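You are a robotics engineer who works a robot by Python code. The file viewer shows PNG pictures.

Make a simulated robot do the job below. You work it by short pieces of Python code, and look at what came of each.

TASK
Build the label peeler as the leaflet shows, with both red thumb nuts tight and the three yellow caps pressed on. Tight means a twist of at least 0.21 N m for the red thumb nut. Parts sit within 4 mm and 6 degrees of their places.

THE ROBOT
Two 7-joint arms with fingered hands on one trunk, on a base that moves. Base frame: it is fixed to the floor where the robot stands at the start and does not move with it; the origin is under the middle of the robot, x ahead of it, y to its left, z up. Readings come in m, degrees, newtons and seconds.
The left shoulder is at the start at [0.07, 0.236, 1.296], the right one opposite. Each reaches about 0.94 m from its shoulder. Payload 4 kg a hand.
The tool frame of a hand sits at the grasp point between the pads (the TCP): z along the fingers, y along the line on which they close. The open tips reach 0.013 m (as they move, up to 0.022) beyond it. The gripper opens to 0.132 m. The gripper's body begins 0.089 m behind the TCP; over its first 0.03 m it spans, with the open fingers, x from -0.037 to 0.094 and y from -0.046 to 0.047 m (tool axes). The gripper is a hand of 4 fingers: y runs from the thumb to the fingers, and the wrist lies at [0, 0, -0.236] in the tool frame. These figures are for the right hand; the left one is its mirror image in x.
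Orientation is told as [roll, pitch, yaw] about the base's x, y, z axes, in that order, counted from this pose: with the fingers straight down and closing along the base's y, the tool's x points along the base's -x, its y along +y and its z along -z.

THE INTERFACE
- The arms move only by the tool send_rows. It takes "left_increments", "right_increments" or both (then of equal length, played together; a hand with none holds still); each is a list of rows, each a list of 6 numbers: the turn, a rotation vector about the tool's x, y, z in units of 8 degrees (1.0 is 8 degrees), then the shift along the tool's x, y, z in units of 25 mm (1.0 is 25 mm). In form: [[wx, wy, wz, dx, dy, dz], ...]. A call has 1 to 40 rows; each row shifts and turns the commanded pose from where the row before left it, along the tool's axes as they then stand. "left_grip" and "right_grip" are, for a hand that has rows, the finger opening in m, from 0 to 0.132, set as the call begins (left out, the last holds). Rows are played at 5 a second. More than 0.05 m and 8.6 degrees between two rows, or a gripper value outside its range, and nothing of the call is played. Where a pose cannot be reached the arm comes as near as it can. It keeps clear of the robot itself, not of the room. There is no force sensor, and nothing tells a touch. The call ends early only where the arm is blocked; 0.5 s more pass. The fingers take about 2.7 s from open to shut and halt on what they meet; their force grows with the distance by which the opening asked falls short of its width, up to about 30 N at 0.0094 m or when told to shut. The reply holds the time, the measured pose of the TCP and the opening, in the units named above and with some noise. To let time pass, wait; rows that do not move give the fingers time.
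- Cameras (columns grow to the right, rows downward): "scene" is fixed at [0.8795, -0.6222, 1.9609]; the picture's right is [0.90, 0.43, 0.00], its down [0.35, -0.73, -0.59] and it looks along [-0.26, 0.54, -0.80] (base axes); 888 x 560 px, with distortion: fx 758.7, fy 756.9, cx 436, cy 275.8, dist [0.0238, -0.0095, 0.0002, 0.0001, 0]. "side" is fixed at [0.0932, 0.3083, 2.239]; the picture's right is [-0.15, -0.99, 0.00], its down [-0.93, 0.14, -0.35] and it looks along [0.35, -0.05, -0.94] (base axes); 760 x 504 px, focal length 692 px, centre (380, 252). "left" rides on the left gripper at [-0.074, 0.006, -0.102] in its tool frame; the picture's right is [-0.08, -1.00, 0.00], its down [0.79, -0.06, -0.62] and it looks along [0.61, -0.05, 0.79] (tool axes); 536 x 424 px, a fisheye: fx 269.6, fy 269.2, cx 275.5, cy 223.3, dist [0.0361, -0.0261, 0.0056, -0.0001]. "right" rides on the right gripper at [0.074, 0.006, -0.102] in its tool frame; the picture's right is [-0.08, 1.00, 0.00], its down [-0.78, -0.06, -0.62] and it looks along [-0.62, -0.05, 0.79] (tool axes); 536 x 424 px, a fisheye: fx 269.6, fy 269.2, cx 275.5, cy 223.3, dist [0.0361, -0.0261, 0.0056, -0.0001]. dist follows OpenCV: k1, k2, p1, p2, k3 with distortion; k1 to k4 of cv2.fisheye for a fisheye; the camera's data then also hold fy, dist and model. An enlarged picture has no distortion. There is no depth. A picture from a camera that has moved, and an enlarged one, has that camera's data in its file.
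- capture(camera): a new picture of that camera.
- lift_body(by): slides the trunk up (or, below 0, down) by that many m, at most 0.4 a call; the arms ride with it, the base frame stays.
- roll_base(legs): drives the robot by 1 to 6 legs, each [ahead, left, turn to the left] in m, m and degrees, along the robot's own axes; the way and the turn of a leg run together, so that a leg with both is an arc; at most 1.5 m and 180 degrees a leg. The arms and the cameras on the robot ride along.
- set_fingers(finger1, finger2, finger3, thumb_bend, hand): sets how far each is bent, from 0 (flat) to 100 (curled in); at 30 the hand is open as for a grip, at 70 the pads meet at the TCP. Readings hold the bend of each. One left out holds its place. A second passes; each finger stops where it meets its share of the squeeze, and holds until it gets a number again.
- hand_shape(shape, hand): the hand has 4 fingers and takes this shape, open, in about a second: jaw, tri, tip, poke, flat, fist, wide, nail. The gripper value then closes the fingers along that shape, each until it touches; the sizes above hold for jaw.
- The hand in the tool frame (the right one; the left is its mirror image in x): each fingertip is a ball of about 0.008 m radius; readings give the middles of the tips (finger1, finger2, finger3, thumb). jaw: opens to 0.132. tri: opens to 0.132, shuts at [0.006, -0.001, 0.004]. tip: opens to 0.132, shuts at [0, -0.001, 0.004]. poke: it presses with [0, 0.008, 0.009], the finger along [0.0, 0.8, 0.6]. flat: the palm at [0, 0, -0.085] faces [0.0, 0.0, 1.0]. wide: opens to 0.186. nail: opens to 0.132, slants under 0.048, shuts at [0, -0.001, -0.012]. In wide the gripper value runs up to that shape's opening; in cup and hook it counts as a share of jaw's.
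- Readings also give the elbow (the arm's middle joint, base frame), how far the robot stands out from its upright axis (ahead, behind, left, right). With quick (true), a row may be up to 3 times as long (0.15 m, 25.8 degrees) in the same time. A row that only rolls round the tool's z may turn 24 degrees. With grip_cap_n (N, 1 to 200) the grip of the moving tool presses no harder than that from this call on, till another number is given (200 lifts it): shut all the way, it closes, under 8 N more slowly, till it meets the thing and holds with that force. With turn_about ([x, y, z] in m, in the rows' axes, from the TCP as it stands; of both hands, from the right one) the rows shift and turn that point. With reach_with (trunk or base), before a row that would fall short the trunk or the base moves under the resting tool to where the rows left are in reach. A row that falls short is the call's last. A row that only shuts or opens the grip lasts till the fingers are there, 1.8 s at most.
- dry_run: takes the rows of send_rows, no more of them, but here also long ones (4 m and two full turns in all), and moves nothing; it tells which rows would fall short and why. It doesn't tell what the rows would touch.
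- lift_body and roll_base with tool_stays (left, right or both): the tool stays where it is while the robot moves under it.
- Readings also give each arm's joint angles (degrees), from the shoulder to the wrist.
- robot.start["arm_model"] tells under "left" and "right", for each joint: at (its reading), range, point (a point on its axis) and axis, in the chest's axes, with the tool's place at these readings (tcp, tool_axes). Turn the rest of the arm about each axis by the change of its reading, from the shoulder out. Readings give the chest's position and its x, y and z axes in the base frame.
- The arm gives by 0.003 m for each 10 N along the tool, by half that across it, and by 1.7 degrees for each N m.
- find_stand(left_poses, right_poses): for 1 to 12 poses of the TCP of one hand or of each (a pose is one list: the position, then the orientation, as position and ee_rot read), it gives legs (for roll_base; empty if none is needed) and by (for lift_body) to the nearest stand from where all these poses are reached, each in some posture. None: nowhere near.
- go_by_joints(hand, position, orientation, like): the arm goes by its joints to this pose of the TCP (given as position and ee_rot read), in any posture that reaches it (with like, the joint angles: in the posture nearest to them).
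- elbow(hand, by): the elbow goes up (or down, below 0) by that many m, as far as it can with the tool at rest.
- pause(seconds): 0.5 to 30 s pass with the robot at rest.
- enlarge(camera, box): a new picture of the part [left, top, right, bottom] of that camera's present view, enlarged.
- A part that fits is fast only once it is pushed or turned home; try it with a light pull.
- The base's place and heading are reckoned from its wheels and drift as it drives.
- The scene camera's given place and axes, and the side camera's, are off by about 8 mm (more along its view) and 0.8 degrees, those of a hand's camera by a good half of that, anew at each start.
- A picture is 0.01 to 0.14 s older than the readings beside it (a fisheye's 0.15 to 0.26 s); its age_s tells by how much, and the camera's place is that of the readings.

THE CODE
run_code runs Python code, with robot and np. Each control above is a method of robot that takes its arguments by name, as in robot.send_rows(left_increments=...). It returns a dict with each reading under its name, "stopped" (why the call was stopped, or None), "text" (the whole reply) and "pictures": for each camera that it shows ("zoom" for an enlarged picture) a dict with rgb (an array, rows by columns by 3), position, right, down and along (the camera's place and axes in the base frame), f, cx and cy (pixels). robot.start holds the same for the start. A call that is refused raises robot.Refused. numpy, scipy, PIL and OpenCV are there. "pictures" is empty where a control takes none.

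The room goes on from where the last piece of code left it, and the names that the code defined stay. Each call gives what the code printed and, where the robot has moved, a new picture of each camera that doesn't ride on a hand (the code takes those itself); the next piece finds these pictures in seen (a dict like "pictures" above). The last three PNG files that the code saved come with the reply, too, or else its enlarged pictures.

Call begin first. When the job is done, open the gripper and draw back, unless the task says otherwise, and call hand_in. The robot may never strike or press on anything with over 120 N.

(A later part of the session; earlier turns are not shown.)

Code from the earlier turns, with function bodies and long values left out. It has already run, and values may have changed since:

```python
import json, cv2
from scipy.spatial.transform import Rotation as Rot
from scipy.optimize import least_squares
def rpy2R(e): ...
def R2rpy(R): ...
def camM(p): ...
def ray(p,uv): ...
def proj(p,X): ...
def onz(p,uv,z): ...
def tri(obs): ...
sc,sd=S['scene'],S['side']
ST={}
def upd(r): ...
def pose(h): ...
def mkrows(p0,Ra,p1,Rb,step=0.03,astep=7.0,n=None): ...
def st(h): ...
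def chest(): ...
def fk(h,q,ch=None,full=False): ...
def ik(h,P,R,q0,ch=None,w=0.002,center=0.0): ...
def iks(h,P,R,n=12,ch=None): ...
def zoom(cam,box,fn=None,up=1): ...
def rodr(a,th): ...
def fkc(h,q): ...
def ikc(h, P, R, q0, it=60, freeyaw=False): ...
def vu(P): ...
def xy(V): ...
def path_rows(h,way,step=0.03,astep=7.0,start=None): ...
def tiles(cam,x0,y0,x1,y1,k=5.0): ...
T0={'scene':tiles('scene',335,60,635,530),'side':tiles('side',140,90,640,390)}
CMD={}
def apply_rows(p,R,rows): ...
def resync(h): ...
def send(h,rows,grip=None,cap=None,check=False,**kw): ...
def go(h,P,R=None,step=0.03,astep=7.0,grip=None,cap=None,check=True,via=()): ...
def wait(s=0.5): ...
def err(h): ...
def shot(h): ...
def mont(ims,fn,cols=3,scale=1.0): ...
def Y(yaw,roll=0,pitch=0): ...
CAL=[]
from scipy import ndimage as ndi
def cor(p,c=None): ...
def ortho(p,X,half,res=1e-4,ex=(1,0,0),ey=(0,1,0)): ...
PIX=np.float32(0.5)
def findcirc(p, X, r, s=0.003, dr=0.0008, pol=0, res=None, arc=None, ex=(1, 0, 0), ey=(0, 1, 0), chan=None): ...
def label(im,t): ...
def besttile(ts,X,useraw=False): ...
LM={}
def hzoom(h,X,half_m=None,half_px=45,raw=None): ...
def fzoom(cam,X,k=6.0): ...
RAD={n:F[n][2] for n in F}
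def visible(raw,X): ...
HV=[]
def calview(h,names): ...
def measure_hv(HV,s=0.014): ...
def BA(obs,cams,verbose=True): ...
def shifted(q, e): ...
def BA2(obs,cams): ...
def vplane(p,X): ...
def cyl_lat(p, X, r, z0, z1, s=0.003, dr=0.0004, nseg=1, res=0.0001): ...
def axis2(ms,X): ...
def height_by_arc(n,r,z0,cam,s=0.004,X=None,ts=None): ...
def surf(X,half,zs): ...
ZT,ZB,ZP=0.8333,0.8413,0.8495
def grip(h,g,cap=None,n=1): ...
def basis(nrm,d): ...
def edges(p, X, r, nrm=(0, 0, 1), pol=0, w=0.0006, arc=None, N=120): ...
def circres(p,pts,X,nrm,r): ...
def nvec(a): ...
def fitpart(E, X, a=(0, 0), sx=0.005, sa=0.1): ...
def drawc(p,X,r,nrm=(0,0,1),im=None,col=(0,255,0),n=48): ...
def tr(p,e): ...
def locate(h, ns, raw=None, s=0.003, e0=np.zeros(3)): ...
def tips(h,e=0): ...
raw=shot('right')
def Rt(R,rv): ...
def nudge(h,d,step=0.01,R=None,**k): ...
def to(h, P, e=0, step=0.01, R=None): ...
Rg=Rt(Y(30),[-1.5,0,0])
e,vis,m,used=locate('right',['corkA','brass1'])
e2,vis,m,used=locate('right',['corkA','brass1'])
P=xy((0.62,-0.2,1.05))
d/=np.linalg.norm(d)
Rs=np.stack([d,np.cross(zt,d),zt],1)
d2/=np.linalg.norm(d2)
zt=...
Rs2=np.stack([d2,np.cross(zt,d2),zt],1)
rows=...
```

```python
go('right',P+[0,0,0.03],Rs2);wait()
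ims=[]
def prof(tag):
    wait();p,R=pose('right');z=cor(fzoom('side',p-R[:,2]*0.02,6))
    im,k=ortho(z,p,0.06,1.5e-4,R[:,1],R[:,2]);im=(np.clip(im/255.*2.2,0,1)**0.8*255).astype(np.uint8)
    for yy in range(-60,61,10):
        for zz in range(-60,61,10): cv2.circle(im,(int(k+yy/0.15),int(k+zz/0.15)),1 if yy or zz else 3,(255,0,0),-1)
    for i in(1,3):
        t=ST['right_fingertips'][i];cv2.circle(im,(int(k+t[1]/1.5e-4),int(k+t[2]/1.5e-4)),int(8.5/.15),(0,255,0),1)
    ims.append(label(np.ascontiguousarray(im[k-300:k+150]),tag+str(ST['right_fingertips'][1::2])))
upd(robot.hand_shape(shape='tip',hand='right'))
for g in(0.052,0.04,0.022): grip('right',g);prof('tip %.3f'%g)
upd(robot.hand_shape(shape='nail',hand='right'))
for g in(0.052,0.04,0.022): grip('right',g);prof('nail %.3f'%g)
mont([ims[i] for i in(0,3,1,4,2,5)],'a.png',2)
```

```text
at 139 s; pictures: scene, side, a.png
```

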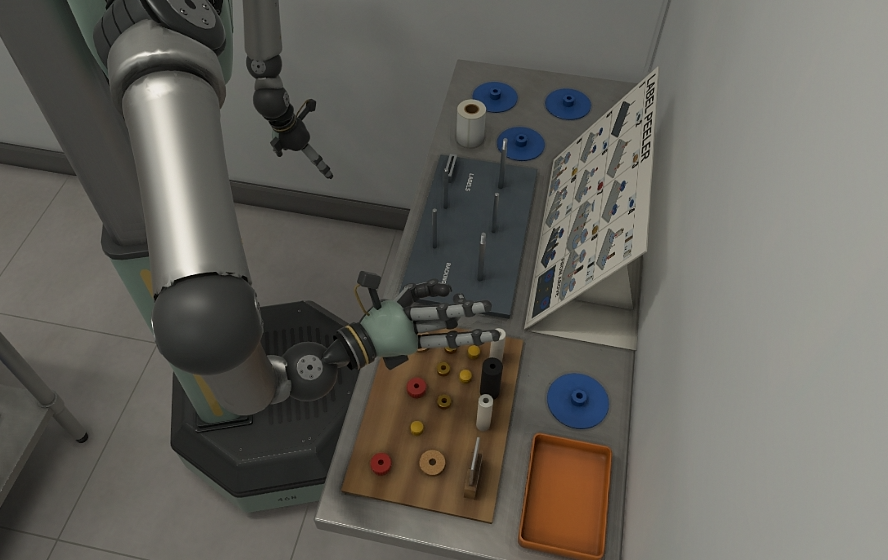

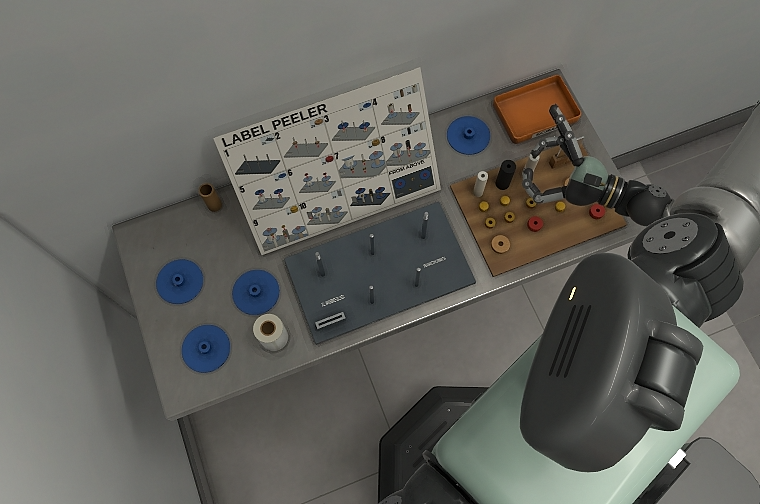

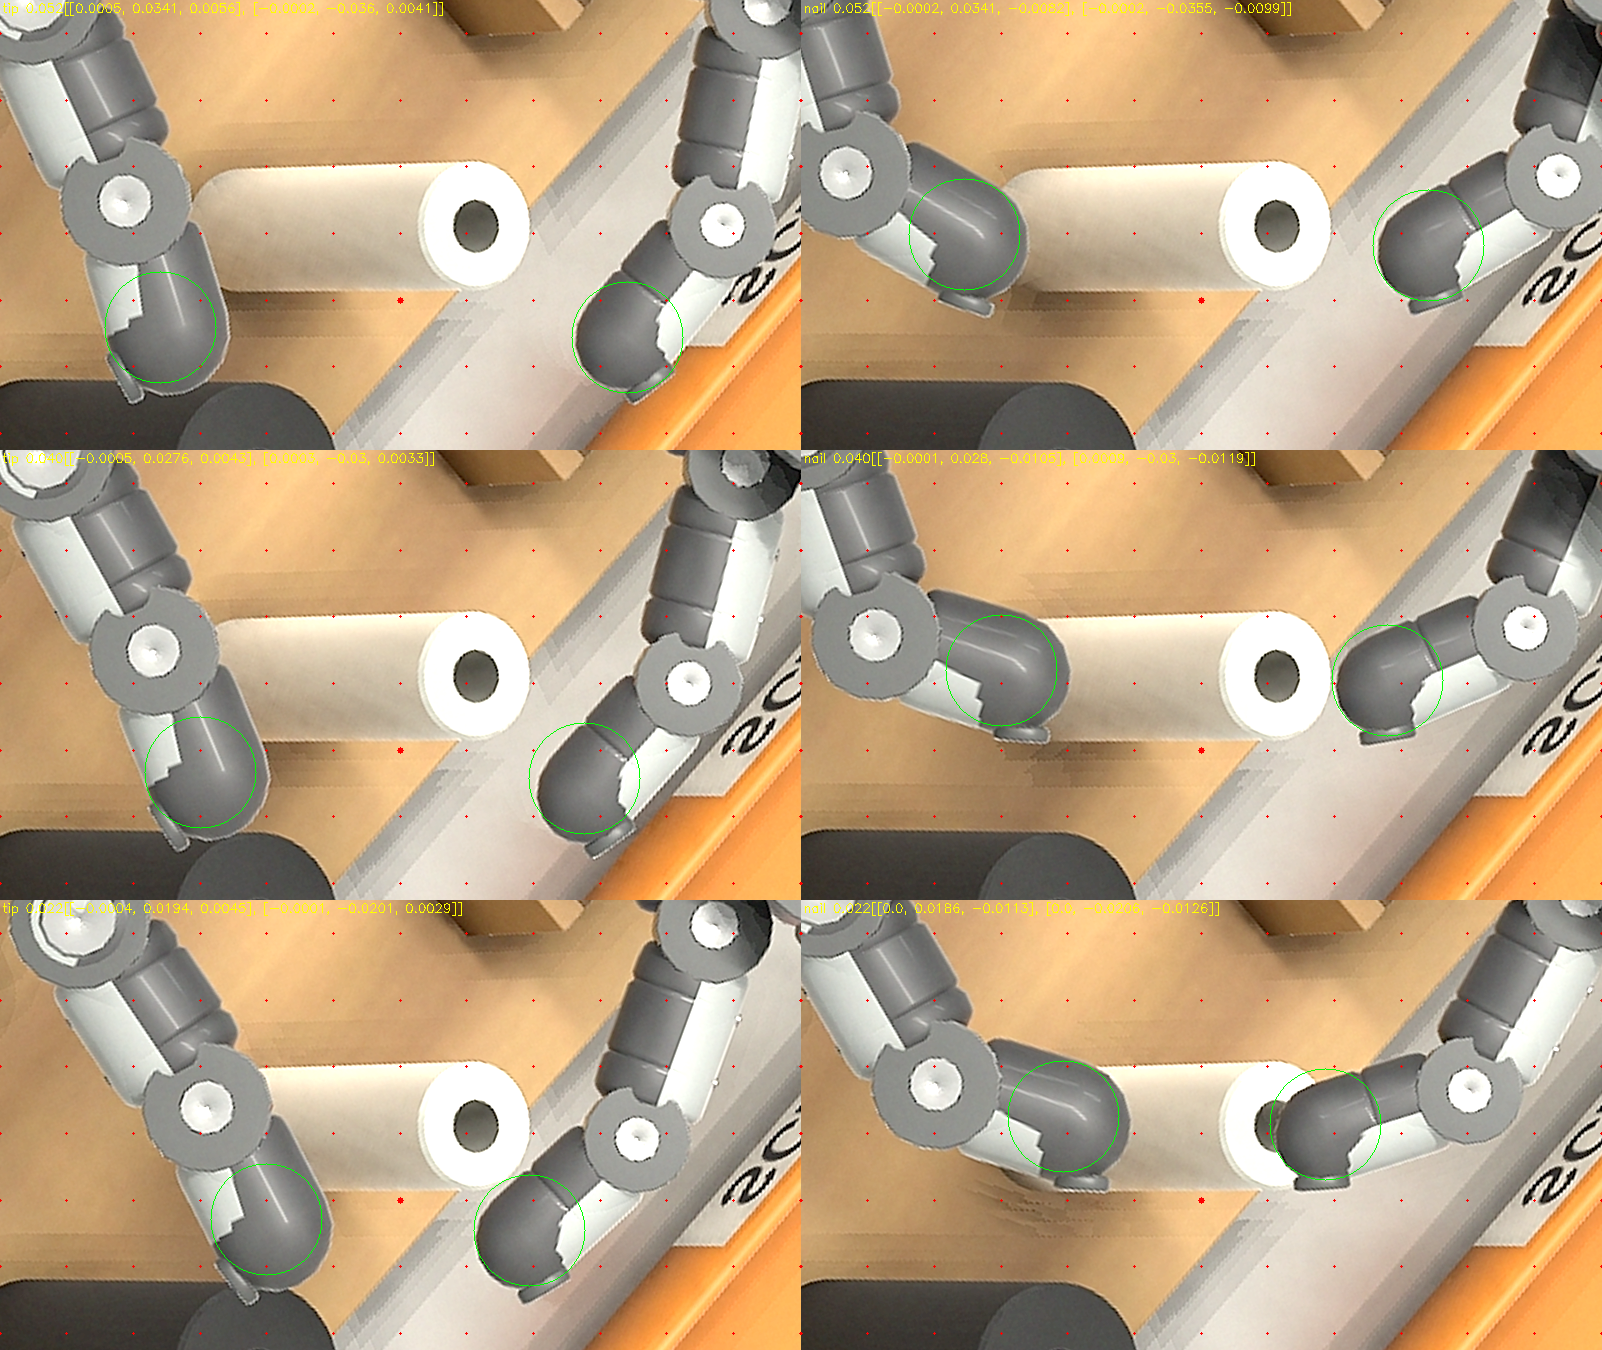

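```python
grip('right',0.046)
go('right',np.r_[LM['corkA'][:2],1.03],Y(30))
go('right',np.r_[LM['corkA'][:2],0.865],Y(30));wait()
e,vis,m,used=locate('right',['corkA','brass1']);print(e*1e3,m,used)
to('right',np.r_[LM['corkA'][:2],0.846],e);wait()
e,vis,m,used=locate('right',['corkA','brass1']);print(e*1e3,m,used,pose('right')[0]+e-LM['corkA'],err('right'))
to('right',np.r_[LM['corkA'][:2],0.8425],e);wait()
for i in range(4):
    print('cmd %.4f true %.4f'%(CMD['right'][0][2],(pose('right')[0]+e)[2]),np.round(err('right')[0],1),np.round(err('right')[1],2),ST['right_fingertips'][1::2])
    if i<3: nudge('right',[0,0,-0.0007]);wait()
e,vis,m,used=locate('right',['corkA','brass1']);print(e*1e3,m,used,pose('right')[0]+e-LM['corkA'])
mont([hzoom('right',pose('right')[0],half_px=110),fzoom('scene',LM['corkA'])],'a.png')
```

```text
[0.3271 0.2314 0.0961] 0.05379473929859914 ['corkA', 'brass1']
[ 0.6867 -0.3267  0.3413] 0.05074246892523664 ['corkA', 'brass1'] [ 0.0016 -0.0012 -0.0048] (array([ 0.2969, -1.4293, -0.9039]), array([-0.0629,  0.2146, -0.2002]))
cmd 0.8431 true 0.8435 [-0.3 -2.1  0.1] [ 0.01  0.28 -0.1 ] [[0.0002, 0.031, -0.0105], [-0.0004, -0.0327, -0.0121]]
cmd 0.8424 true 0.8442 [-1.5 -0.5  1.5] [ 0.52  0.62 -0.2 ] [[0.0002, 0.031, -0.0105], [-0.0004, -0.0327, -0.0121]]
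cmd 0.8417 true 0.8422 [-1.7 -1.4  0.2] [ 0.01  0.28 -0.2 ] [[0.0002, 0.031, -0.0105], [-0.0004, -0.0327, -0.0121]]
cmd 0.8410 true 0.8450 [-3.   1.6  3.7] [ 0.66  0.61 -0.1 ] [[0.0002, 0.031, -0.0105], [-0.0004, -0.0327, -0.0121]]
[0.2846 0.0814 0.4016] 0.0569295846204799 ['corkA', 'brass1'] [-0.0037  0.0035 -0.0052]
at 153 s; pictures: scene, side, a.png
```

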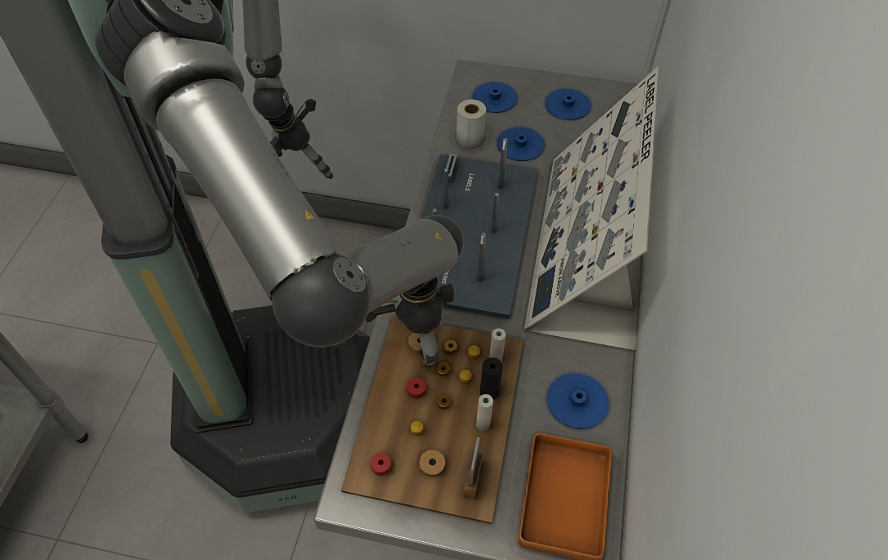

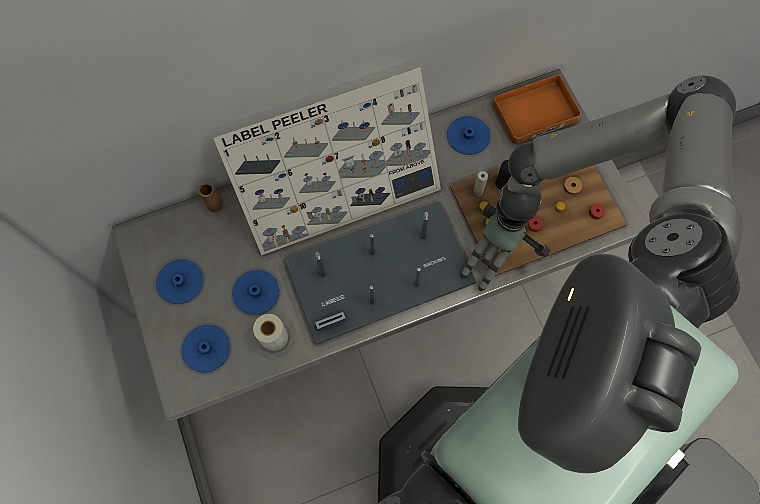

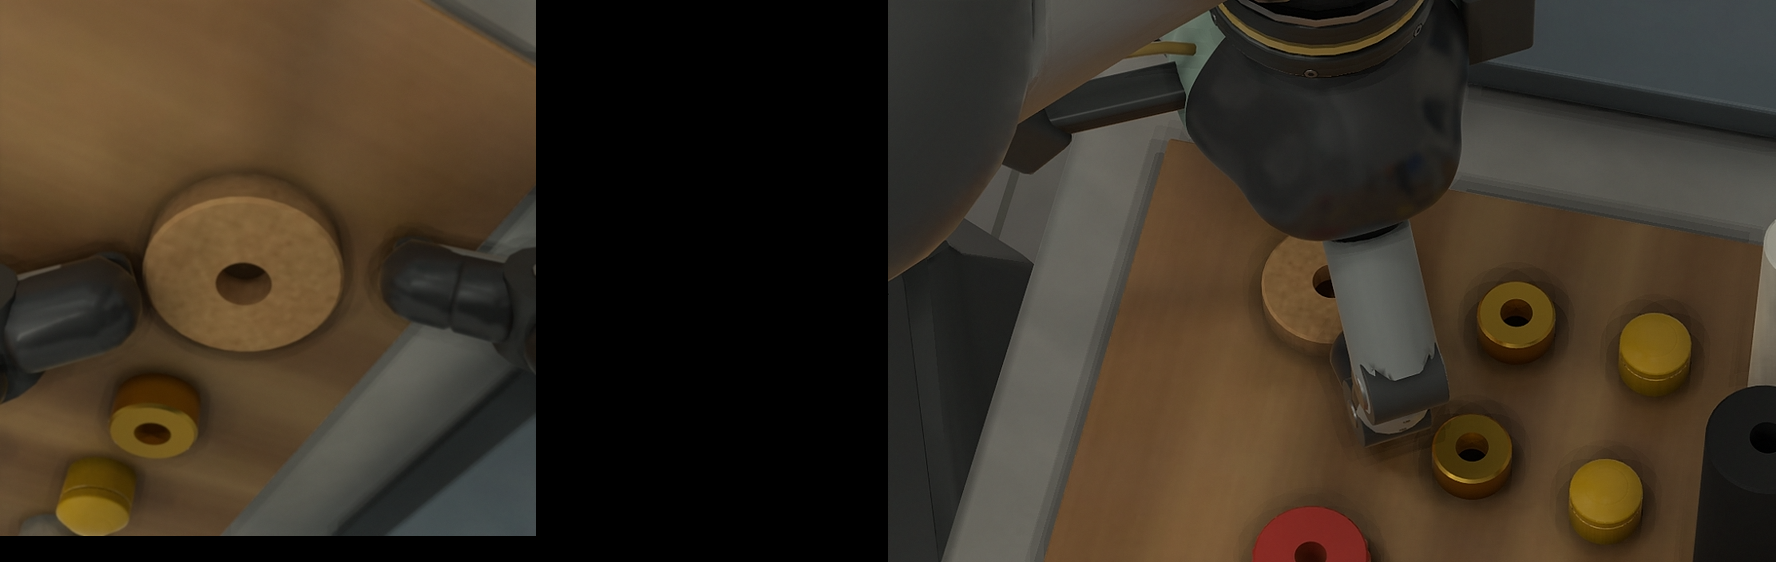

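```python
print(ST['right_fingertips'],ST['right_bend']);print([vu(t) for t in tips('right',e)])
nudge('right',[0,0,0.03]);wait();print(err('right'))
for i in range(8):
    nudge('right',[0,0,-0.0007]);a=err('right')[0];wait();print(np.round(a,1),np.round(err('right')[0],1),np.round(err('right')[1],2),ST['right_joint angles'],ST['chest position'])
def checkpin(n,z0=0.86,z1=0.93,r=None):
    r=r or (0.0049 if n[0]=='s' else 0.0039);out=[]
    for cam in['scene','side']:
        t=cor(fzoom(cam,np.r_[LM[n][:2],(z0+z1)/2]));ex,o,v=cyl_lat(t,LM[n],r,z0,z1,nseg=3);out.append(np.round(o[:,1]*1e3,2))
    return out
print(checkpin('sL'),checkpin('pR'))
print('plate corners',[vu(onz(cor(sd),(275+u/1368*210-8*0,195+v/907*150),ZP)) for u,v in[(106,385),(1040,40),(1265,525),(300,897)]])
```

```text
[[0.0222, 0.1029, -0.0133], [0.0002, 0.031, -0.0105], [-0.0229, 0.1011, -0.0111], [-0.0004, -0.0327, -0.0121]] [1.0, 60.0, 1.0, 42.0]
[array([ 0.4776, -0.0722,  0.86  ]), array([ 0.5325, -0.1235,  0.8561]), array([ 0.5176, -0.0513,  0.8578]), array([ 0.5648, -0.1785,  0.8567])]
(array([-0.7315, -2.2863,  2.3374]), array([-0.2042,  0.2198, -0.2   ]))
[-0.1  0.  -0.2] [-0.2  0.  -0.2] [-0.13  0.29 -0.2 ] [50.7, 65.0, -92.3, 113.1, -59.1, -28.8, 31.0] [0.1147, 0.0559, 1.4305]
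[-0.5 -0.8  1.1] [-0.6 -0.8  1. ] [-0.13  0.29 -0.2 ] [50.6, 65.0, -92.3, 113.0, -59.0, -28.8, 31.0] [0.1147, 0.0559, 1.4305]
[-0.4 -0.4  0.8] [-0.4 -0.5  0.8] [-0.13  0.29 -0.2 ] [50.5, 64.9, -92.3, 112.9, -58.9, -28.9, 30.9] [0.1147, 0.0559, 1.4305]
[ 0.4 -1.4  1.7] [ 0.3 -1.4  1.7] [-0.13  0.29 -0.2 ] [50.5, 64.8, -92.3, 112.8, -58.8, -28.9, 30.9] [0.1147, 0.0559, 1.4305]
[-1.6  0.1  1.2] [-1.6  0.1  1.1] [-0.13  0.29 -0.2 ] [50.4, 64.8, -92.4, 112.7, -58.7, -28.9, 30.8] [0.1147, 0.0559, 1.4305]
[-1.7 -0.7  0.1] [-1.7 -0.7  0.2] [-0.13  0.29 -0.2 ] [50.2, 64.8, -92.4, 112.7, -58.5, -29.1, 30.7] [0.1148, 0.0559, 1.4305]
[-3.  -0.4 -0.6] [-3.2 -0.6 -0.6] [-0.13  0.29 -0.2 ] [50.2, 64.7, -92.4, 112.5, -58.3, -29.1, 30.6] [0.1148, 0.0559, 1.4305]
[-0.7 -1.9  0.6] [-0.7 -1.8  0.6] [-0.13  0.29 -0.2 ] [50.1, 64.6, -92.5, 112.4, -58.2, -29.1, 30.5] [0.1147, 0.0559, 1.4305]
[array([-0.05, -0.1 , -0.05]), array([ 0.  , -0.05, -0.05])] [array([-2.  , -1.  , -2.45]), array([0.05, 0.05, 0.05])]
plate corners [array([0.695 , 0.271 , 0.8495]), array([ 0.6965, -0.065 ,  0.8495]), array([ 0.5002, -0.0556,  0.8495]), array([0.4992, 0.2787, 0.8495])]
at 163 s; pictures: scene, side, 346_zoom.png, 347_zoom.png, 348_zoom.png
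```

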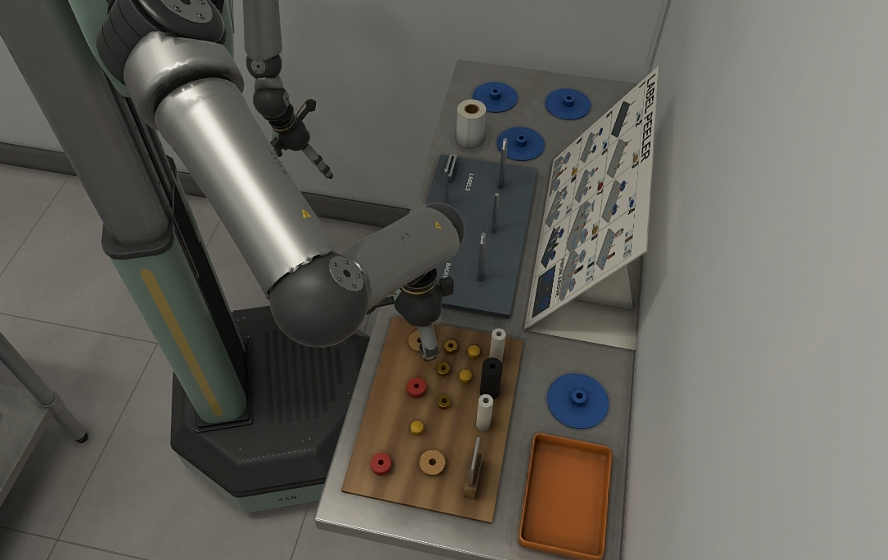

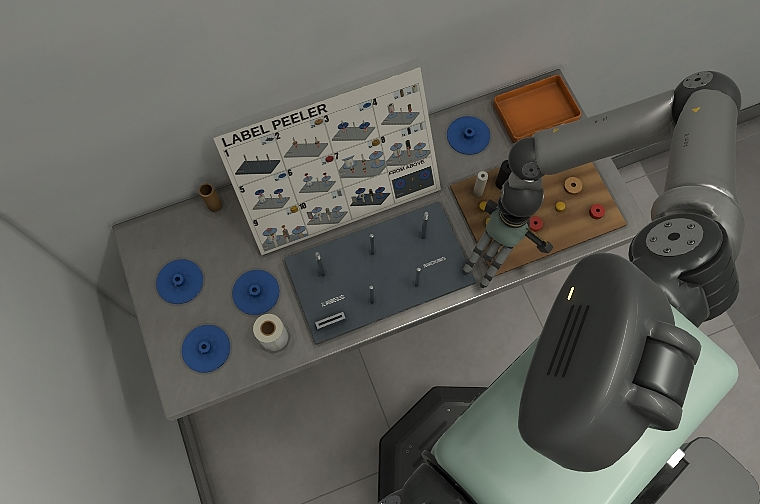

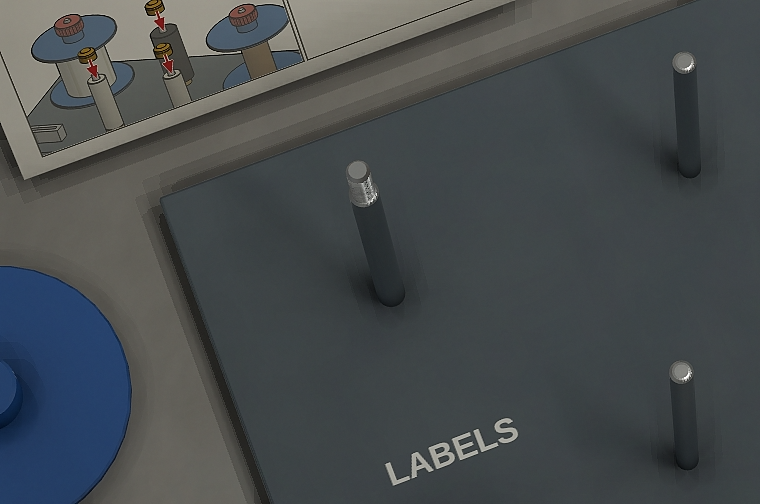

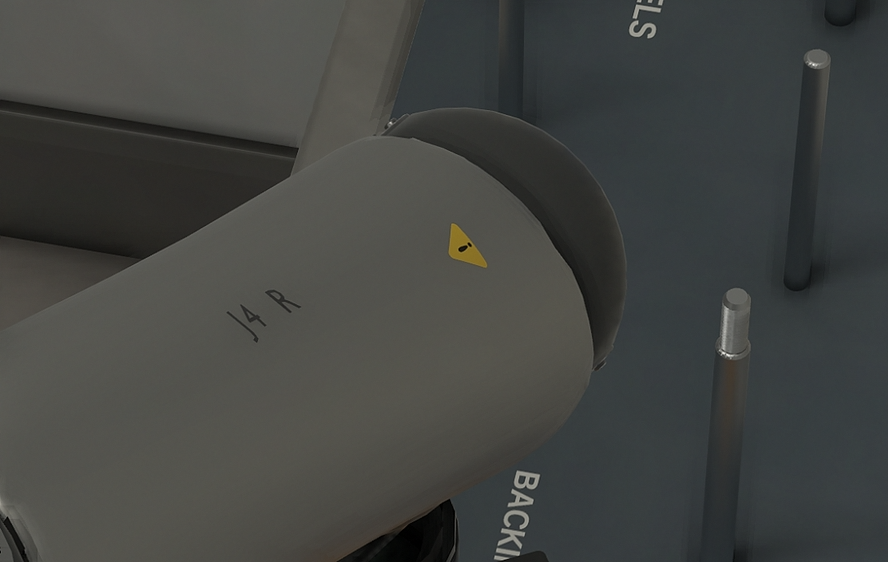

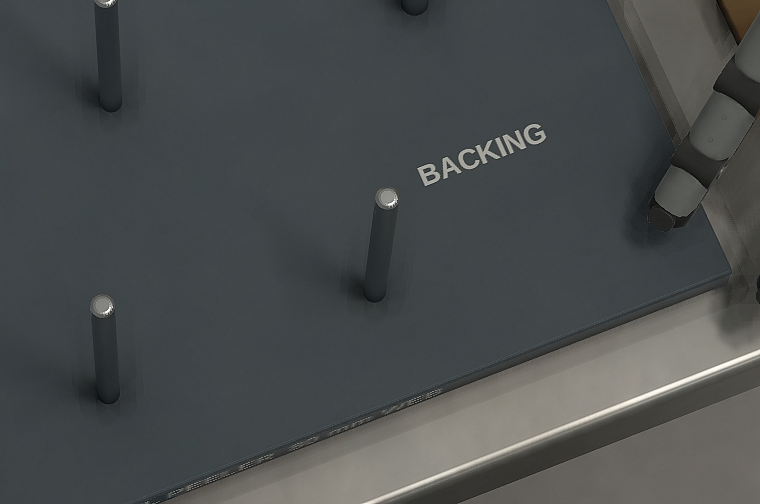

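```python
sh=CAL+[h[0] for h in HV]
D=np.array([p['tcp'][1].T@(p['position']-p['tcp'][0]) for p in sh]);print(D.mean(0),D.std(0))
RM=Rot.from_matrix([p['tcp'][1].T@camM(p) for p in sh]);Rm=RM.mean();print(Rm.as_matrix().T,np.degrees((RM*Rm.inv()).as_rotvec()).std(0))
MOUNT={'right':(np.array([0.074,0.006,-0.102]),Rm.as_matrix())}
def truepose(h,raw,e):
    t,M=MOUNT[h];U,_,Vt=np.linalg.svd(camM(raw));R=U@Vt@M.T;return raw['position']+e-R@t,R
def fix(h,ns,show=False,**k):
    raw=shot(h);e,vis,m,used=locate(h,ns,raw,**k);P,R=truepose(h,raw,e)
    if show: print('e',np.round(e*1e3,2),'res %.3f'%m,used,'true-cmd',np.round((P-CMD[h][0])*1e3,2),np.round(np.degrees(Rot.from_matrix(R@CMD[h][1].T).as_rotvec()),2))
    return P,R,raw,e
for d in [(0,0,0),(0,0,.0007),(0.0005,0,0),(0.0005,0,0),(-0.0005,0,0),(-0.0005,0,0),(0,0.001,0),(0,-0.001,0),(0,0,0.01),(0,0,-0.01)]:
    if any(d): nudge('right',d);wait()
    print(d,end=' ');fix('right',['corkA','brass1'],True)
```

```text
[ 0.0742  0.006  -0.101 ] [0.0007 0.0007 0.0008]
[[-0.0769  0.997   0.0005]
 [-0.7851 -0.0603 -0.6164]
 [-0.6146 -0.0478  0.7874]] [0.0698 0.104  0.0802]
(0, 0, 0) e [0.4  0.59 0.62] res 0.047 ['corkA', 'brass1'] true-cmd [-1.11 -1.02 -0.34] [-0.13  0.18 -0.17]
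(0, 0, 0.0007) e [0.7  0.72 0.1 ] res 0.046 ['corkA', 'brass1'] true-cmd [-0.2  -0.41 -0.75] [-0.06  0.13 -0.2 ]
(0.0005, 0, 0) e [-0.68 -0.19 -0.19] res 0.053 ['corkA', 'brass1'] true-cmd [-0.76 -1.16  0.04] [-0.02  0.19 -0.22]
(0.0005, 0, 0) e [-0.91 -0.15  0.11] res 0.053 ['corkA', 'brass1'] true-cmd [-1.39 -0.91  0.34] [-0.03  0.18 -0.2 ]
(-0.0005, 0, 0) e [-0.93 -0.16  0.07] res 0.052 ['corkA', 'brass1'] true-cmd [-0.91 -0.93  0.3 ] [-0.03  0.18 -0.2 ]
(-0.0005, 0, 0) e [-0.92 -0.19  0.08] res 0.049 ['corkA', 'brass1'] true-cmd [-0.4  -0.95  0.31] [-0.03  0.18 -0.2 ]
(0, 0.001, 0) e [ 0.13  0.51 -0.45] res 0.058 ['corkA', 'brass1'] true-cmd [-0.92 -1.04 -0.36] [ 0.01  0.26 -0.17]
(0, -0.001, 0) e [-0.   -0.23  0.22] res 0.049 ['corkA', 'brass1'] true-cmd [-0.59 -0.83 -0.15] [-0.13  0.09 -0.24]
(0, 0, 0.01) e [0.71 0.52 0.79] res 0.045 ['corkA', 'brass1'] true-cmd [-0.92 -1.39  0.82] [-0.03  0.28 -0.25]
(0, 0, -0.01) e [ 0.39  0.31 -0.66] res 0.047 ['corkA', 'brass1'] true-cmd [ 0.   -1.12  0.24] [-0.13  0.12 -0.19]
at 172 s; pictures: scene, side, 392_zoom.png, 396_zoom.png, 397_zoom.png
```

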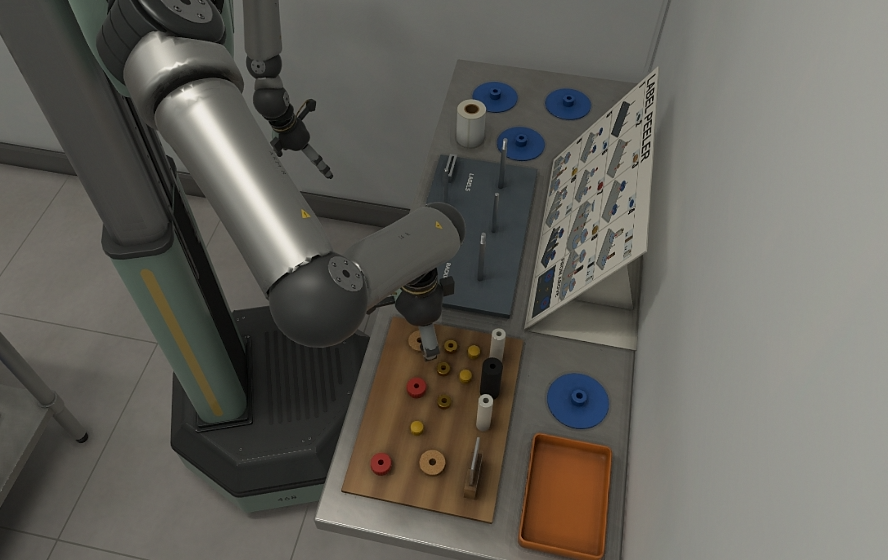

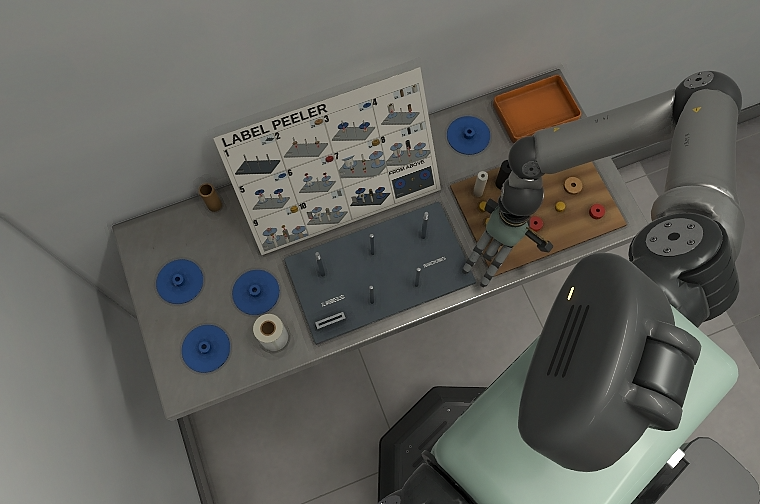

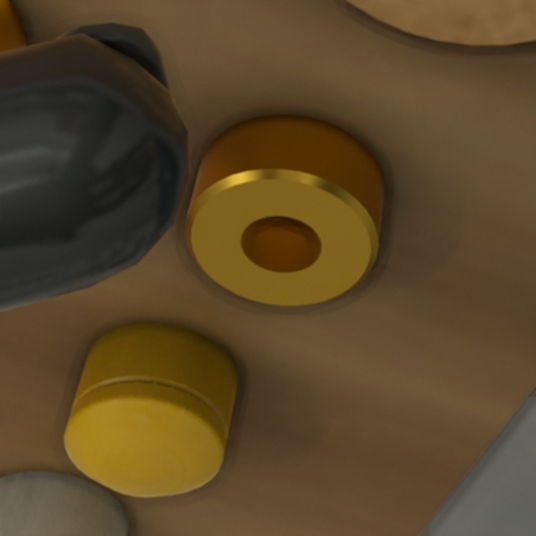

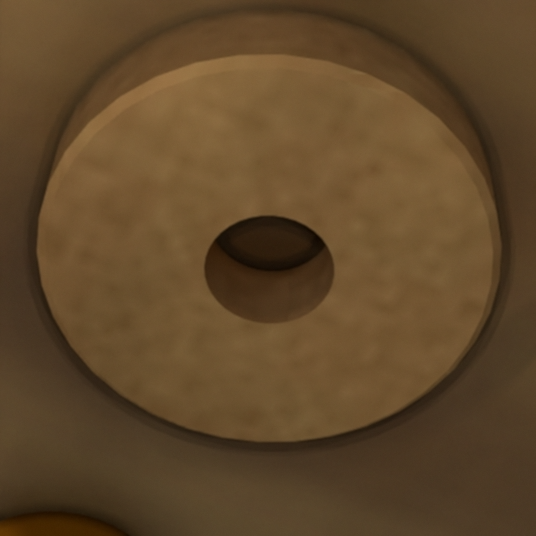

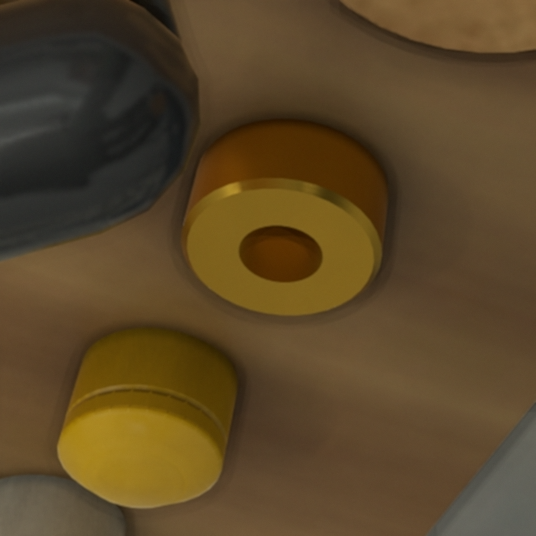

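```python
vis=[]
for n,a,b in [('cap1',(474.5,350.5),(484,205.5)),('cap2',(466,374.5),(505,200)),('cap3',(417,426),(561,206))]:
    X,_=tri([(cor(sc),a),(cor(sd),b)]);X[2]=0.853
    for it in range(2):
        ms=[]
        for cam in['scene','side']:
            t=cor(besttile(T0[cam],X));ex,o,v=cyl_lat(t,X,0.0105,0.843,0.851,dr=0.001);ms.append((ex,o[0,1]))
        X=axis2(ms,X)
    LM[n]=X;print(n,X,vu(X),o)
    t=cor(besttile(T0['scene'],X));ex,d=vplane(t,X);vis.append(ortho(t,np.r_[X[:2],ZB],0.03,1e-4,ex,(0,0,-1))[0])
X=onz(cor(sd),(205.5,190),0.9133);t=cor(besttile(T0['side'],X));o=findcirc(t,X,0.0125,s=0.004,dr=0.0005,pol=1);LM['core']=o['X'];RAD['core']=0.01245;print('core',o['X'],vu(o['X']),o['r']);vis.append(o['vis'])
mont(vis,'a.png',4)
def gridv(cam,V,half,z,res=1e-4,ts=None):
    X=xy((V[0],V[1],z));t=cor(besttile(ts or T0[cam],X));im,k=ortho(t,X,half,res,xy((0,-1,0)),xy((-1,0,0)));im=im.copy()
    for a in np.arange(-half,half+1e-6,0.01):
        for b in np.arange(-half,half+1e-6,0.01): cv2.circle(im,(int(round(k+a/res)),int(round(k+b/res))),1 if abs(a)+abs(b)>1e-6 else 3,(255,0,0),-1)
    return im
print(tri([(cor(sc),(479.5,438)),(cor(sd),(564.5,145))]),tri([(cor(sc),(473,468)),(cor(sd),(584.5,137.5))]))
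print(vu(tri([(cor(sc),(452,166)),(cor(sd),(329.5,321))])[0]))
mont([gridv('scene',(0.68,-0.37),0.04,0.915),gridv('side',(0.68,-0.37),0.04,0.915),gridv('scene',(0.53,0.24),0.04,0.865),gridv('side',(0.53,0.24),0.04,0.865)],'b.png',2)
```

```text
cap1 [ 0.6633 -0.0104  0.853 ] [ 0.644  -0.1593  0.853 ] [[0.847  0.0001 0.01  ]]
cap2 [ 0.6685 -0.0589  0.853 ] [ 0.6381 -0.2077  0.853 ] [[0.847 0.    0.01 ]]
cap3 [ 0.6337 -0.1743  0.853 ] [ 0.5783 -0.3123  0.853 ] [[0.847  0.0001 0.0096]]
core [0.7769 0.573  0.9133] [0.8859 0.3836 0.9133] 0.012570474841106717
(array([ 0.739 , -0.1893,  0.9348]), [np.float64(0.002), np.float64(0.002)]) (array([ 0.7478, -0.2353,  0.9365]), [np.float64(0.0017), np.float64(0.0017)])
[0.5333 0.2464 0.8633]
at 172 s; pictures: b.png
```

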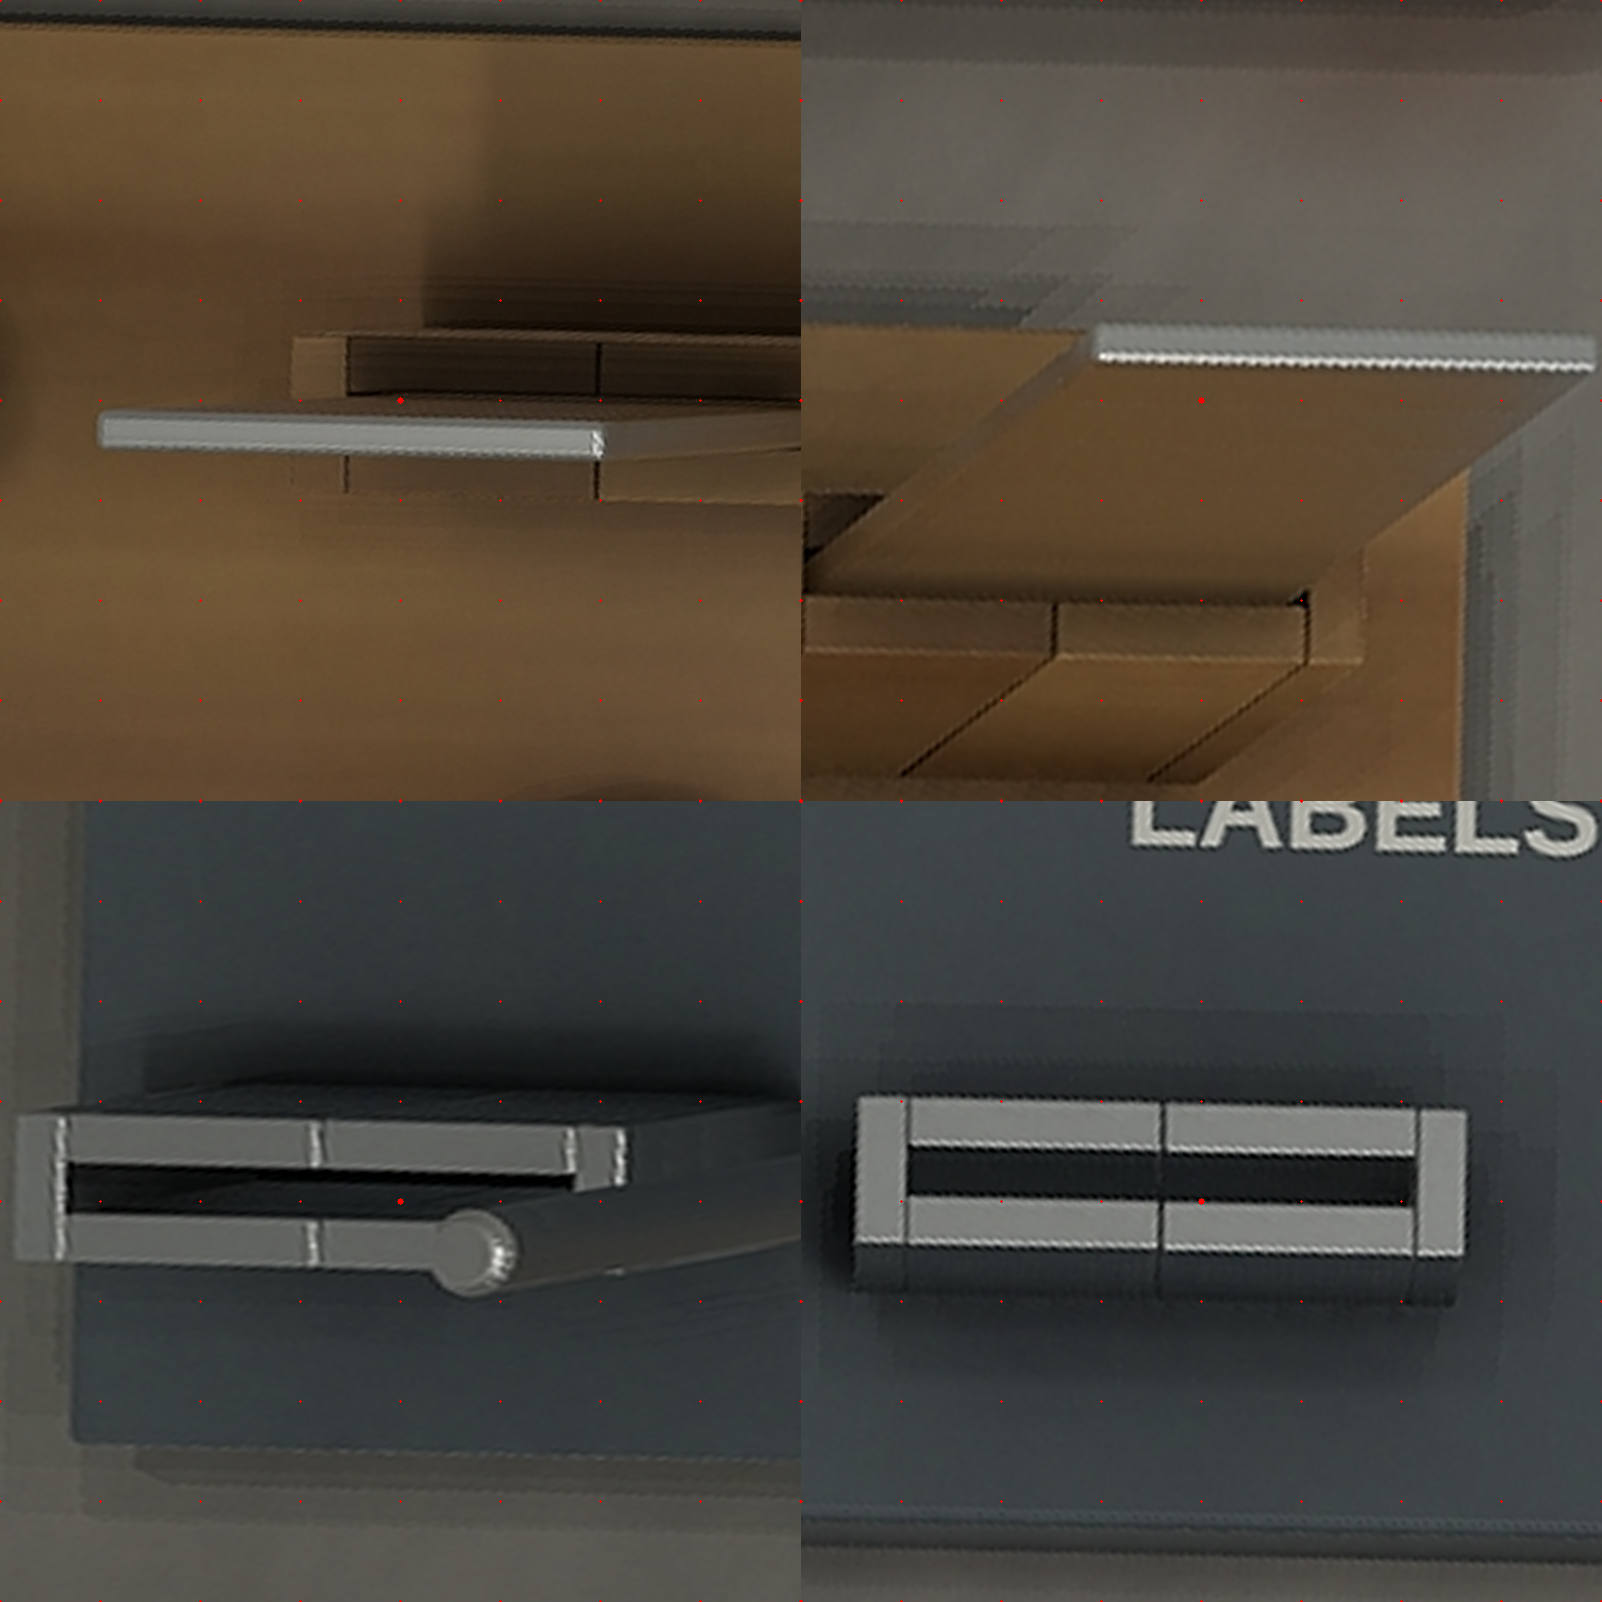

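```python
CYL={}
for n,r,z0 in [('corkA',.02,ZB),('corkB',.02,ZB),('redA',.016,ZB),('redB',.016,ZB),('brass1',.011,ZB),('brass2',.011,ZB),('brass3',.011,ZB),('white1',.011,ZB),('white2',.011,ZB),('black',.016,ZB),('roll',.029,ZT),('core',.0155,ZT),('sB',.005,ZP),('sL',.005,ZP),('pM',.004,ZP),('pR',.004,ZP),('pL',.004,ZP)]:
    CYL[n]=(LM[n][:2].copy(),r,z0,LM[n][2])
for n in['cap1','cap2','cap3']: CYL[n]=(LM[n][:2].copy(),.01,ZB,0.857)
for n in['blue1','blue2','blue3','blue4']: CYL[n]=(LM[n][:2].copy(),.012,ZT,0.8513);CYL[n+'d']=(LM[n][:2].copy(),.05,ZT,0.8357)
BOX={'plate':((0.498,-0.066,ZT),(0.697,0.28,ZP)),'slot':((0.524,0.214,ZP),(0.54,0.276,0.863)),'peel':((0.676,-0.403,ZB),(0.684,-0.351,0.934)),'stand':((0.67,-0.41,ZB),(0.69,-0.345,0.872)),
'tray':((0.74,-0.47,ZT),(0.89,-0.28,0.875)),'wall':((0.915,-2,0),(1.2,2,3)),'wallL':((-1,0.735,0),(1.2,1,3)),'board':((0.495,-0.44,ZT),(0.725,-0.105,ZB)),'table':((0.465,-0.485,0.78),(0.915,0.61,ZT))}
print([vu(onz(cor(sd),uv,ZB)) for uv in[(451,185),(493,276),(627,221),(581,141)]],[vu(onz(cor(sd),uv,0.87)) for uv in[(494,97),(517,139),(582,113),(558,74)]],[vu(onz(cor(sd),uv,ZT)) for uv in[(263,255),(441,191),(112,227),(167,418),(563,68),(653,230)]])
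print([vu(tri([(cor(sc),a),(cor(sd),b)])[0]) for a,b in[((657,68),(214,137)),((646,250),(420,68))]])
def seg(a,b,ra,rb,n=4): return [np.r_[np.array(a)*(1-t)+np.array(b)*t,ra*(1-t)+rb*t] for t in np.linspace(0,1,n)]
def handmodel(h,shape,g):
    S=[];yf=g/2+.0077;yt=-(g/2+.0093)
    def fing(x,kind):
        if kind=='ext': return seg((x,.035,-.09),(x,.102,-.011),.011,.0095,9)
        if kind=='nail': J=[(x,yf,-.0105),(x,yf+.021,-.0185),(x,yf+.031,-.048),(x,.03,-.092)]
        else: J=[(x,yf,.0055),(x,yf+.016-max(0,g-.05)*.2,-.0105),(x,yf+.025-max(0,g-.03)*.3,-.040),(x,.03,-.092)]
        return seg(J[0],J[1],.008,.009,3)+seg(J[1],J[2],.009,.0105)+seg(J[2],J[3],.0105,.011,5)
    S+=fing(0,shape)+fing(.023,'jaw' if shape in('jaw','tri') else 'ext')+fing(-.023,'jaw' if shape=='jaw' else 'ext')
    J=[(0,yt,-.0115),(0,yt-.019,-.017),(0,yt-.032,-.047),(0,-.03,-.092)] if shape=='nail' else [(0,yt,.004),(0,yt-.008,-.015),(0,yt-.021+max(0,g-.04)*.25,-.046),(0,-.03,-.092)]
    S+=seg(J[0],J[1],.0093,.0105,3)+seg(J[1],J[2],.0105,.012)+seg(J[2],J[3],.012,.013,5)
    for x in(-.02,0,.02):
        for y in(-.025,0,.025):
            for z in(-.106,-.125): S.append([x,y,z,.021])
    S+=[[.055,.006,-.112,.014],[.078,.006,-.108,.02],[-.048,0,-.135,.02],[0,0,-.17,.04],[0,0,-.236,.055]]
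    S=np.array(S,float)
    if h=='left':S[:,0]*=-1
    return S
def clear(h,shape,g,P,R,skip=(),floor=False):
    S=handmodel(h,shape,g);W=S[:,:3]@R.T+P;r=S[:,3];out=[]
    for n,(c,rr,z0,z1) in CYL.items():
        if n in skip: continue
        a=np.linalg.norm(W[:,:2]-c,axis=1)-rr;b=np.maximum(W[:,2]-z1,z0-W[:,2])
        out.append(((np.where((a<0)&(b<0),np.maximum(a,b),np.hypot(np.maximum(a,0),np.maximum(b,0)))-r).min(),n))
    V=np.array([vu(w) for w in W])
    for n,(lo,hi) in BOX.items():
        if n in skip or(not floor and n in('board','table')): continue
        out.append(((np.linalg.norm(np.maximum(np.maximum(np.array(lo)-V,V-np.array(hi)),0),axis=1)-r).min(),n))
    # leaflet: a wedge
    a=np.array([0.726,ZT]);b=np.array([0.868,1.105]);t=np.clip((V[:,[0,2]]-a)@(b-a)/((b-a)@(b-a)),0,1);d=np.linalg.norm(V[:,[0,2]]-a-t[:,None]*(b-a),axis=1)
    beh=((V[:,0]-a[0])*(b-a)[1]-(V[:,2]-a[1])*(b-a)[0]>0)&(V[:,2]<b[1]);d[beh]=0
    out.append(((np.hypot(d,np.maximum(np.maximum(-0.09-V[:,1],V[:,1]-0.335),0))-r).min(),'leaflet'))
    out.sort();return [(round(a*1e3,1),b) for a,b in out[:2]]
def scan(h,shape,g,P,skip=(),rng_=range(-60,241,15),f=None):
    print(' | '.join('%d: %s %s'%((y,)+clear(h,shape,g,P,Y(y) if f is None else f(y),skip)[0]) for y in rng_))
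for n in['corkA','corkB']: print(n);scan('right','nail',.046,np.r_[LM[n][:2],0.8405],[n])
for n in['sL','sB']: print(n);scan('right','nail',.046,np.r_[LM[n][:2],0.90],[n])
```

```text
[array([ 0.7222, -0.1172,  0.8413]), array([ 0.4941, -0.1095,  0.8413]), array([ 0.4935, -0.4331,  0.8413]), array([ 0.7066, -0.4357,  0.8413])] [array([ 0.8739, -0.293 ,  0.87  ]), array([ 0.7559, -0.2923,  0.87  ]), array([ 0.7579, -0.4575,  0.87  ]), array([ 0.8713, -0.4564,  0.87  ])] [array([0.733 , 0.3243, 0.8333]), array([ 0.7207, -0.0927,  0.8333]), array([0.9248, 0.6084, 0.8333]), array([0.482 , 0.6163, 0.8333]), array([ 0.9005, -0.4949,  0.8333]), array([ 0.4547, -0.4785,  0.8333])]
[array([0.8811, 0.3207, 1.0979]), array([ 0.8712, -0.0947,  1.0984])]
corkA
-60: 8.0 plate | -45: -7.5 plate | -30: -7.5 plate | -15: -7.5 plate | 0: -7.5 plate | 15: -7.5 plate | 30: -7.5 plate | 45: -5.9 plate | 60: 0.8 brass2 | 75: -4.1 brass1 | 90: -6.4 brass1 | 105: -3.2 brass1 | 120: 7.1 brass1 | 135: 17.9 brass1 | 150: 14.4 redA | 165: -3.6 redA | 180: -8.6 redA | 195: -8.0 redA | 210: -3.8 redA | 225: -15.0 cap2 | 240: 0.9 cap2
corkB
-60: -10.4 peel | -45: -6.9 white2 | -30: -15.1 white2 | -15: -9.3 brass3 | 0: 1.3 brass3 | 15: -9.3 brass3 | 30: -6.8 cap3 | 45: -3.9 cap3 | 60: -4.6 peel | 75: -11.0 peel | 90: -12.0 peel | 105: -7.7 peel | 120: -2.9 redB | 135: 7.4 peel | 150: -4.8 peel | 165: -5.2 peel | 180: -3.9 peel | 195: -4.3 peel | 210: -9.2 cap3 | 225: -10.2 peel | 240: -10.4 peel
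sL
-60: 17.8 leaflet | -45: 28.0 leaflet | -30: 43.5 leaflet | -15: 40.2 pM | 0: 33.8 roll | 15: 21.8 roll | 30: 27.8 roll | 45: 21.7 roll | 60: 32.8 roll | 75: 38.5 slot | 90: 36.1 pL | 105: 11.0 pL | 120: 6.4 pL | 135: 5.3 pL | 150: 12.6 pL | 165: -1.2 pM | 180: 10.9 pM | 195: -2.8 pM | 210: 19.0 pM | 225: 28.0 leaflet | 240: 17.8 leaflet
sB
-60: 22.6 leaflet | -45: 32.7 leaflet | -30: 14.3 pM | -15: -2.6 pM | 0: 6.5 pM | 15: 2.2 pM | 30: 15.9 pR | 45: -8.1 pR | 60: 8.2 pR | 75: -4.8 pR | 90: 20.5 pR | 105: 42.4 pR | 120: 52.0 plate | 135: 52.0 plate | 150: 48.0 pM | 165: 37.5 pM | 180: 35.1 pM | 195: 42.0 pM | 210: 39.3 white1 | 225: 32.7 leaflet | 240: 22.6 leaflet
at 172 s; pictures: none, as the robot has not moved
```

```python
BOX['stand']=((0.672,-0.408,ZB),(0.689,-0.346,0.872));BOX['peel']=((0.678,-0.403,ZB),(0.683,-0.351,0.934))
def travel(h,P,R,zs=1.04,step=0.03):
    p,Ra=CMD[h];P=np.array(P,float);via=[]
    if p[2]<zs: via.append((np.r_[p[:2],zs],Ra))
    zz=max(zs,P[2])
    ya,yb=[((np.degrees(np.arctan2(*(-r[:2,0])[::-1]))-13)-YC[h]+180)%360-180 for r in(Ra,R)]
    if abs(ya-yb)>150: via.append((np.r_[(p[:2]+P[:2])/2,zz],Y((ya+yb)/2+YC[h])))
    if P[2]<zz: via.append((np.r_[P[:2],zz],R))
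    return go(h,P,R,via=via,step=step)
YC={'right':90,'left':150}
def servo(h,P,marks,tol=0.0005,n=3,show=True):
    for i in range(n):
        wait();Pt,R,raw,e=fix(h,marks);d=np.array(P)-Pt
        if show: print('  off mm',np.round(-d*1e3,2),'true-cmd',np.round((Pt-CMD[h][0])*1e3,1))
        if np.abs(d).max()<tol or i==n-1: break
        nudge(h,d)
    return Pt,R,raw,e
travel('right',np.r_[LM['corkA'][:2],0.865],Y(138),zs=0.99)
servo('right',np.r_[LM['corkA'][:2],0.865],['corkA'],n=2)
nudge('right',[0,0,-0.021]);servo('right',np.r_[LM['corkA'][:2],0.844],['corkA'])
nudge('right',[0,0,-0.002]);wait();fix('right',['corkA'],True)
for i in range(3):
    nudge('right',[0,0,-0.001]);wait();Pt,*_=fix('right',['corkA'],True);print(Pt-LM['corkA'],Pt[2])
mont([hzoom('right',pose('right')[0],half_px=110),fzoom('scene',LM['corkA'])],'a.png')
```

```text
off mm [-2.73 -2.03 -2.15] true-cmd [-2.7 -2.  -2.2]
  off mm [0.22 0.38 0.43] true-cmd [-2.5 -1.7 -1.7]
  off mm [1.12 1.04 1.48] true-cmd [-1.6 -1.  -0.7]
  off mm [ 0.16  0.58 -0.2 ] true-cmd [-1.5 -0.4 -0.9]
  off mm [ 0.3  -0.28 -0.33] true-cmd [-1.2 -0.7 -1.2]
e [ 0.44  0.34 -0.92] res 0.010 ['corkA'] true-cmd [-1.68 -0.78 -1.06] [-0.03  0.22 -0.5 ]
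e [-0.71  0.2   0.51] res 0.011 ['corkA'] true-cmd [-1.86 -0.7  -0.79] [-0.01  0.17 -0.32]
[-0.0004 -0.0003 -0.0092] 0.8410756089228999
e [-0.8   0.09 -0.28] res 0.010 ['corkA'] true-cmd [-1.99 -0.69 -0.42] [-0.16  0.13 -0.47]
[-0.0005 -0.0003 -0.0098] 0.8404515825260005
e [-0.45  0.69 -1.43] res 0.011 ['corkA'] true-cmd [-1.34 -0.15 -0.12] [-0.09  0.22 -0.4 ]
[ 0.0001  0.0003 -0.0105] 0.8397491465651735
at 186 s; pictures: scene, side, a.png
```

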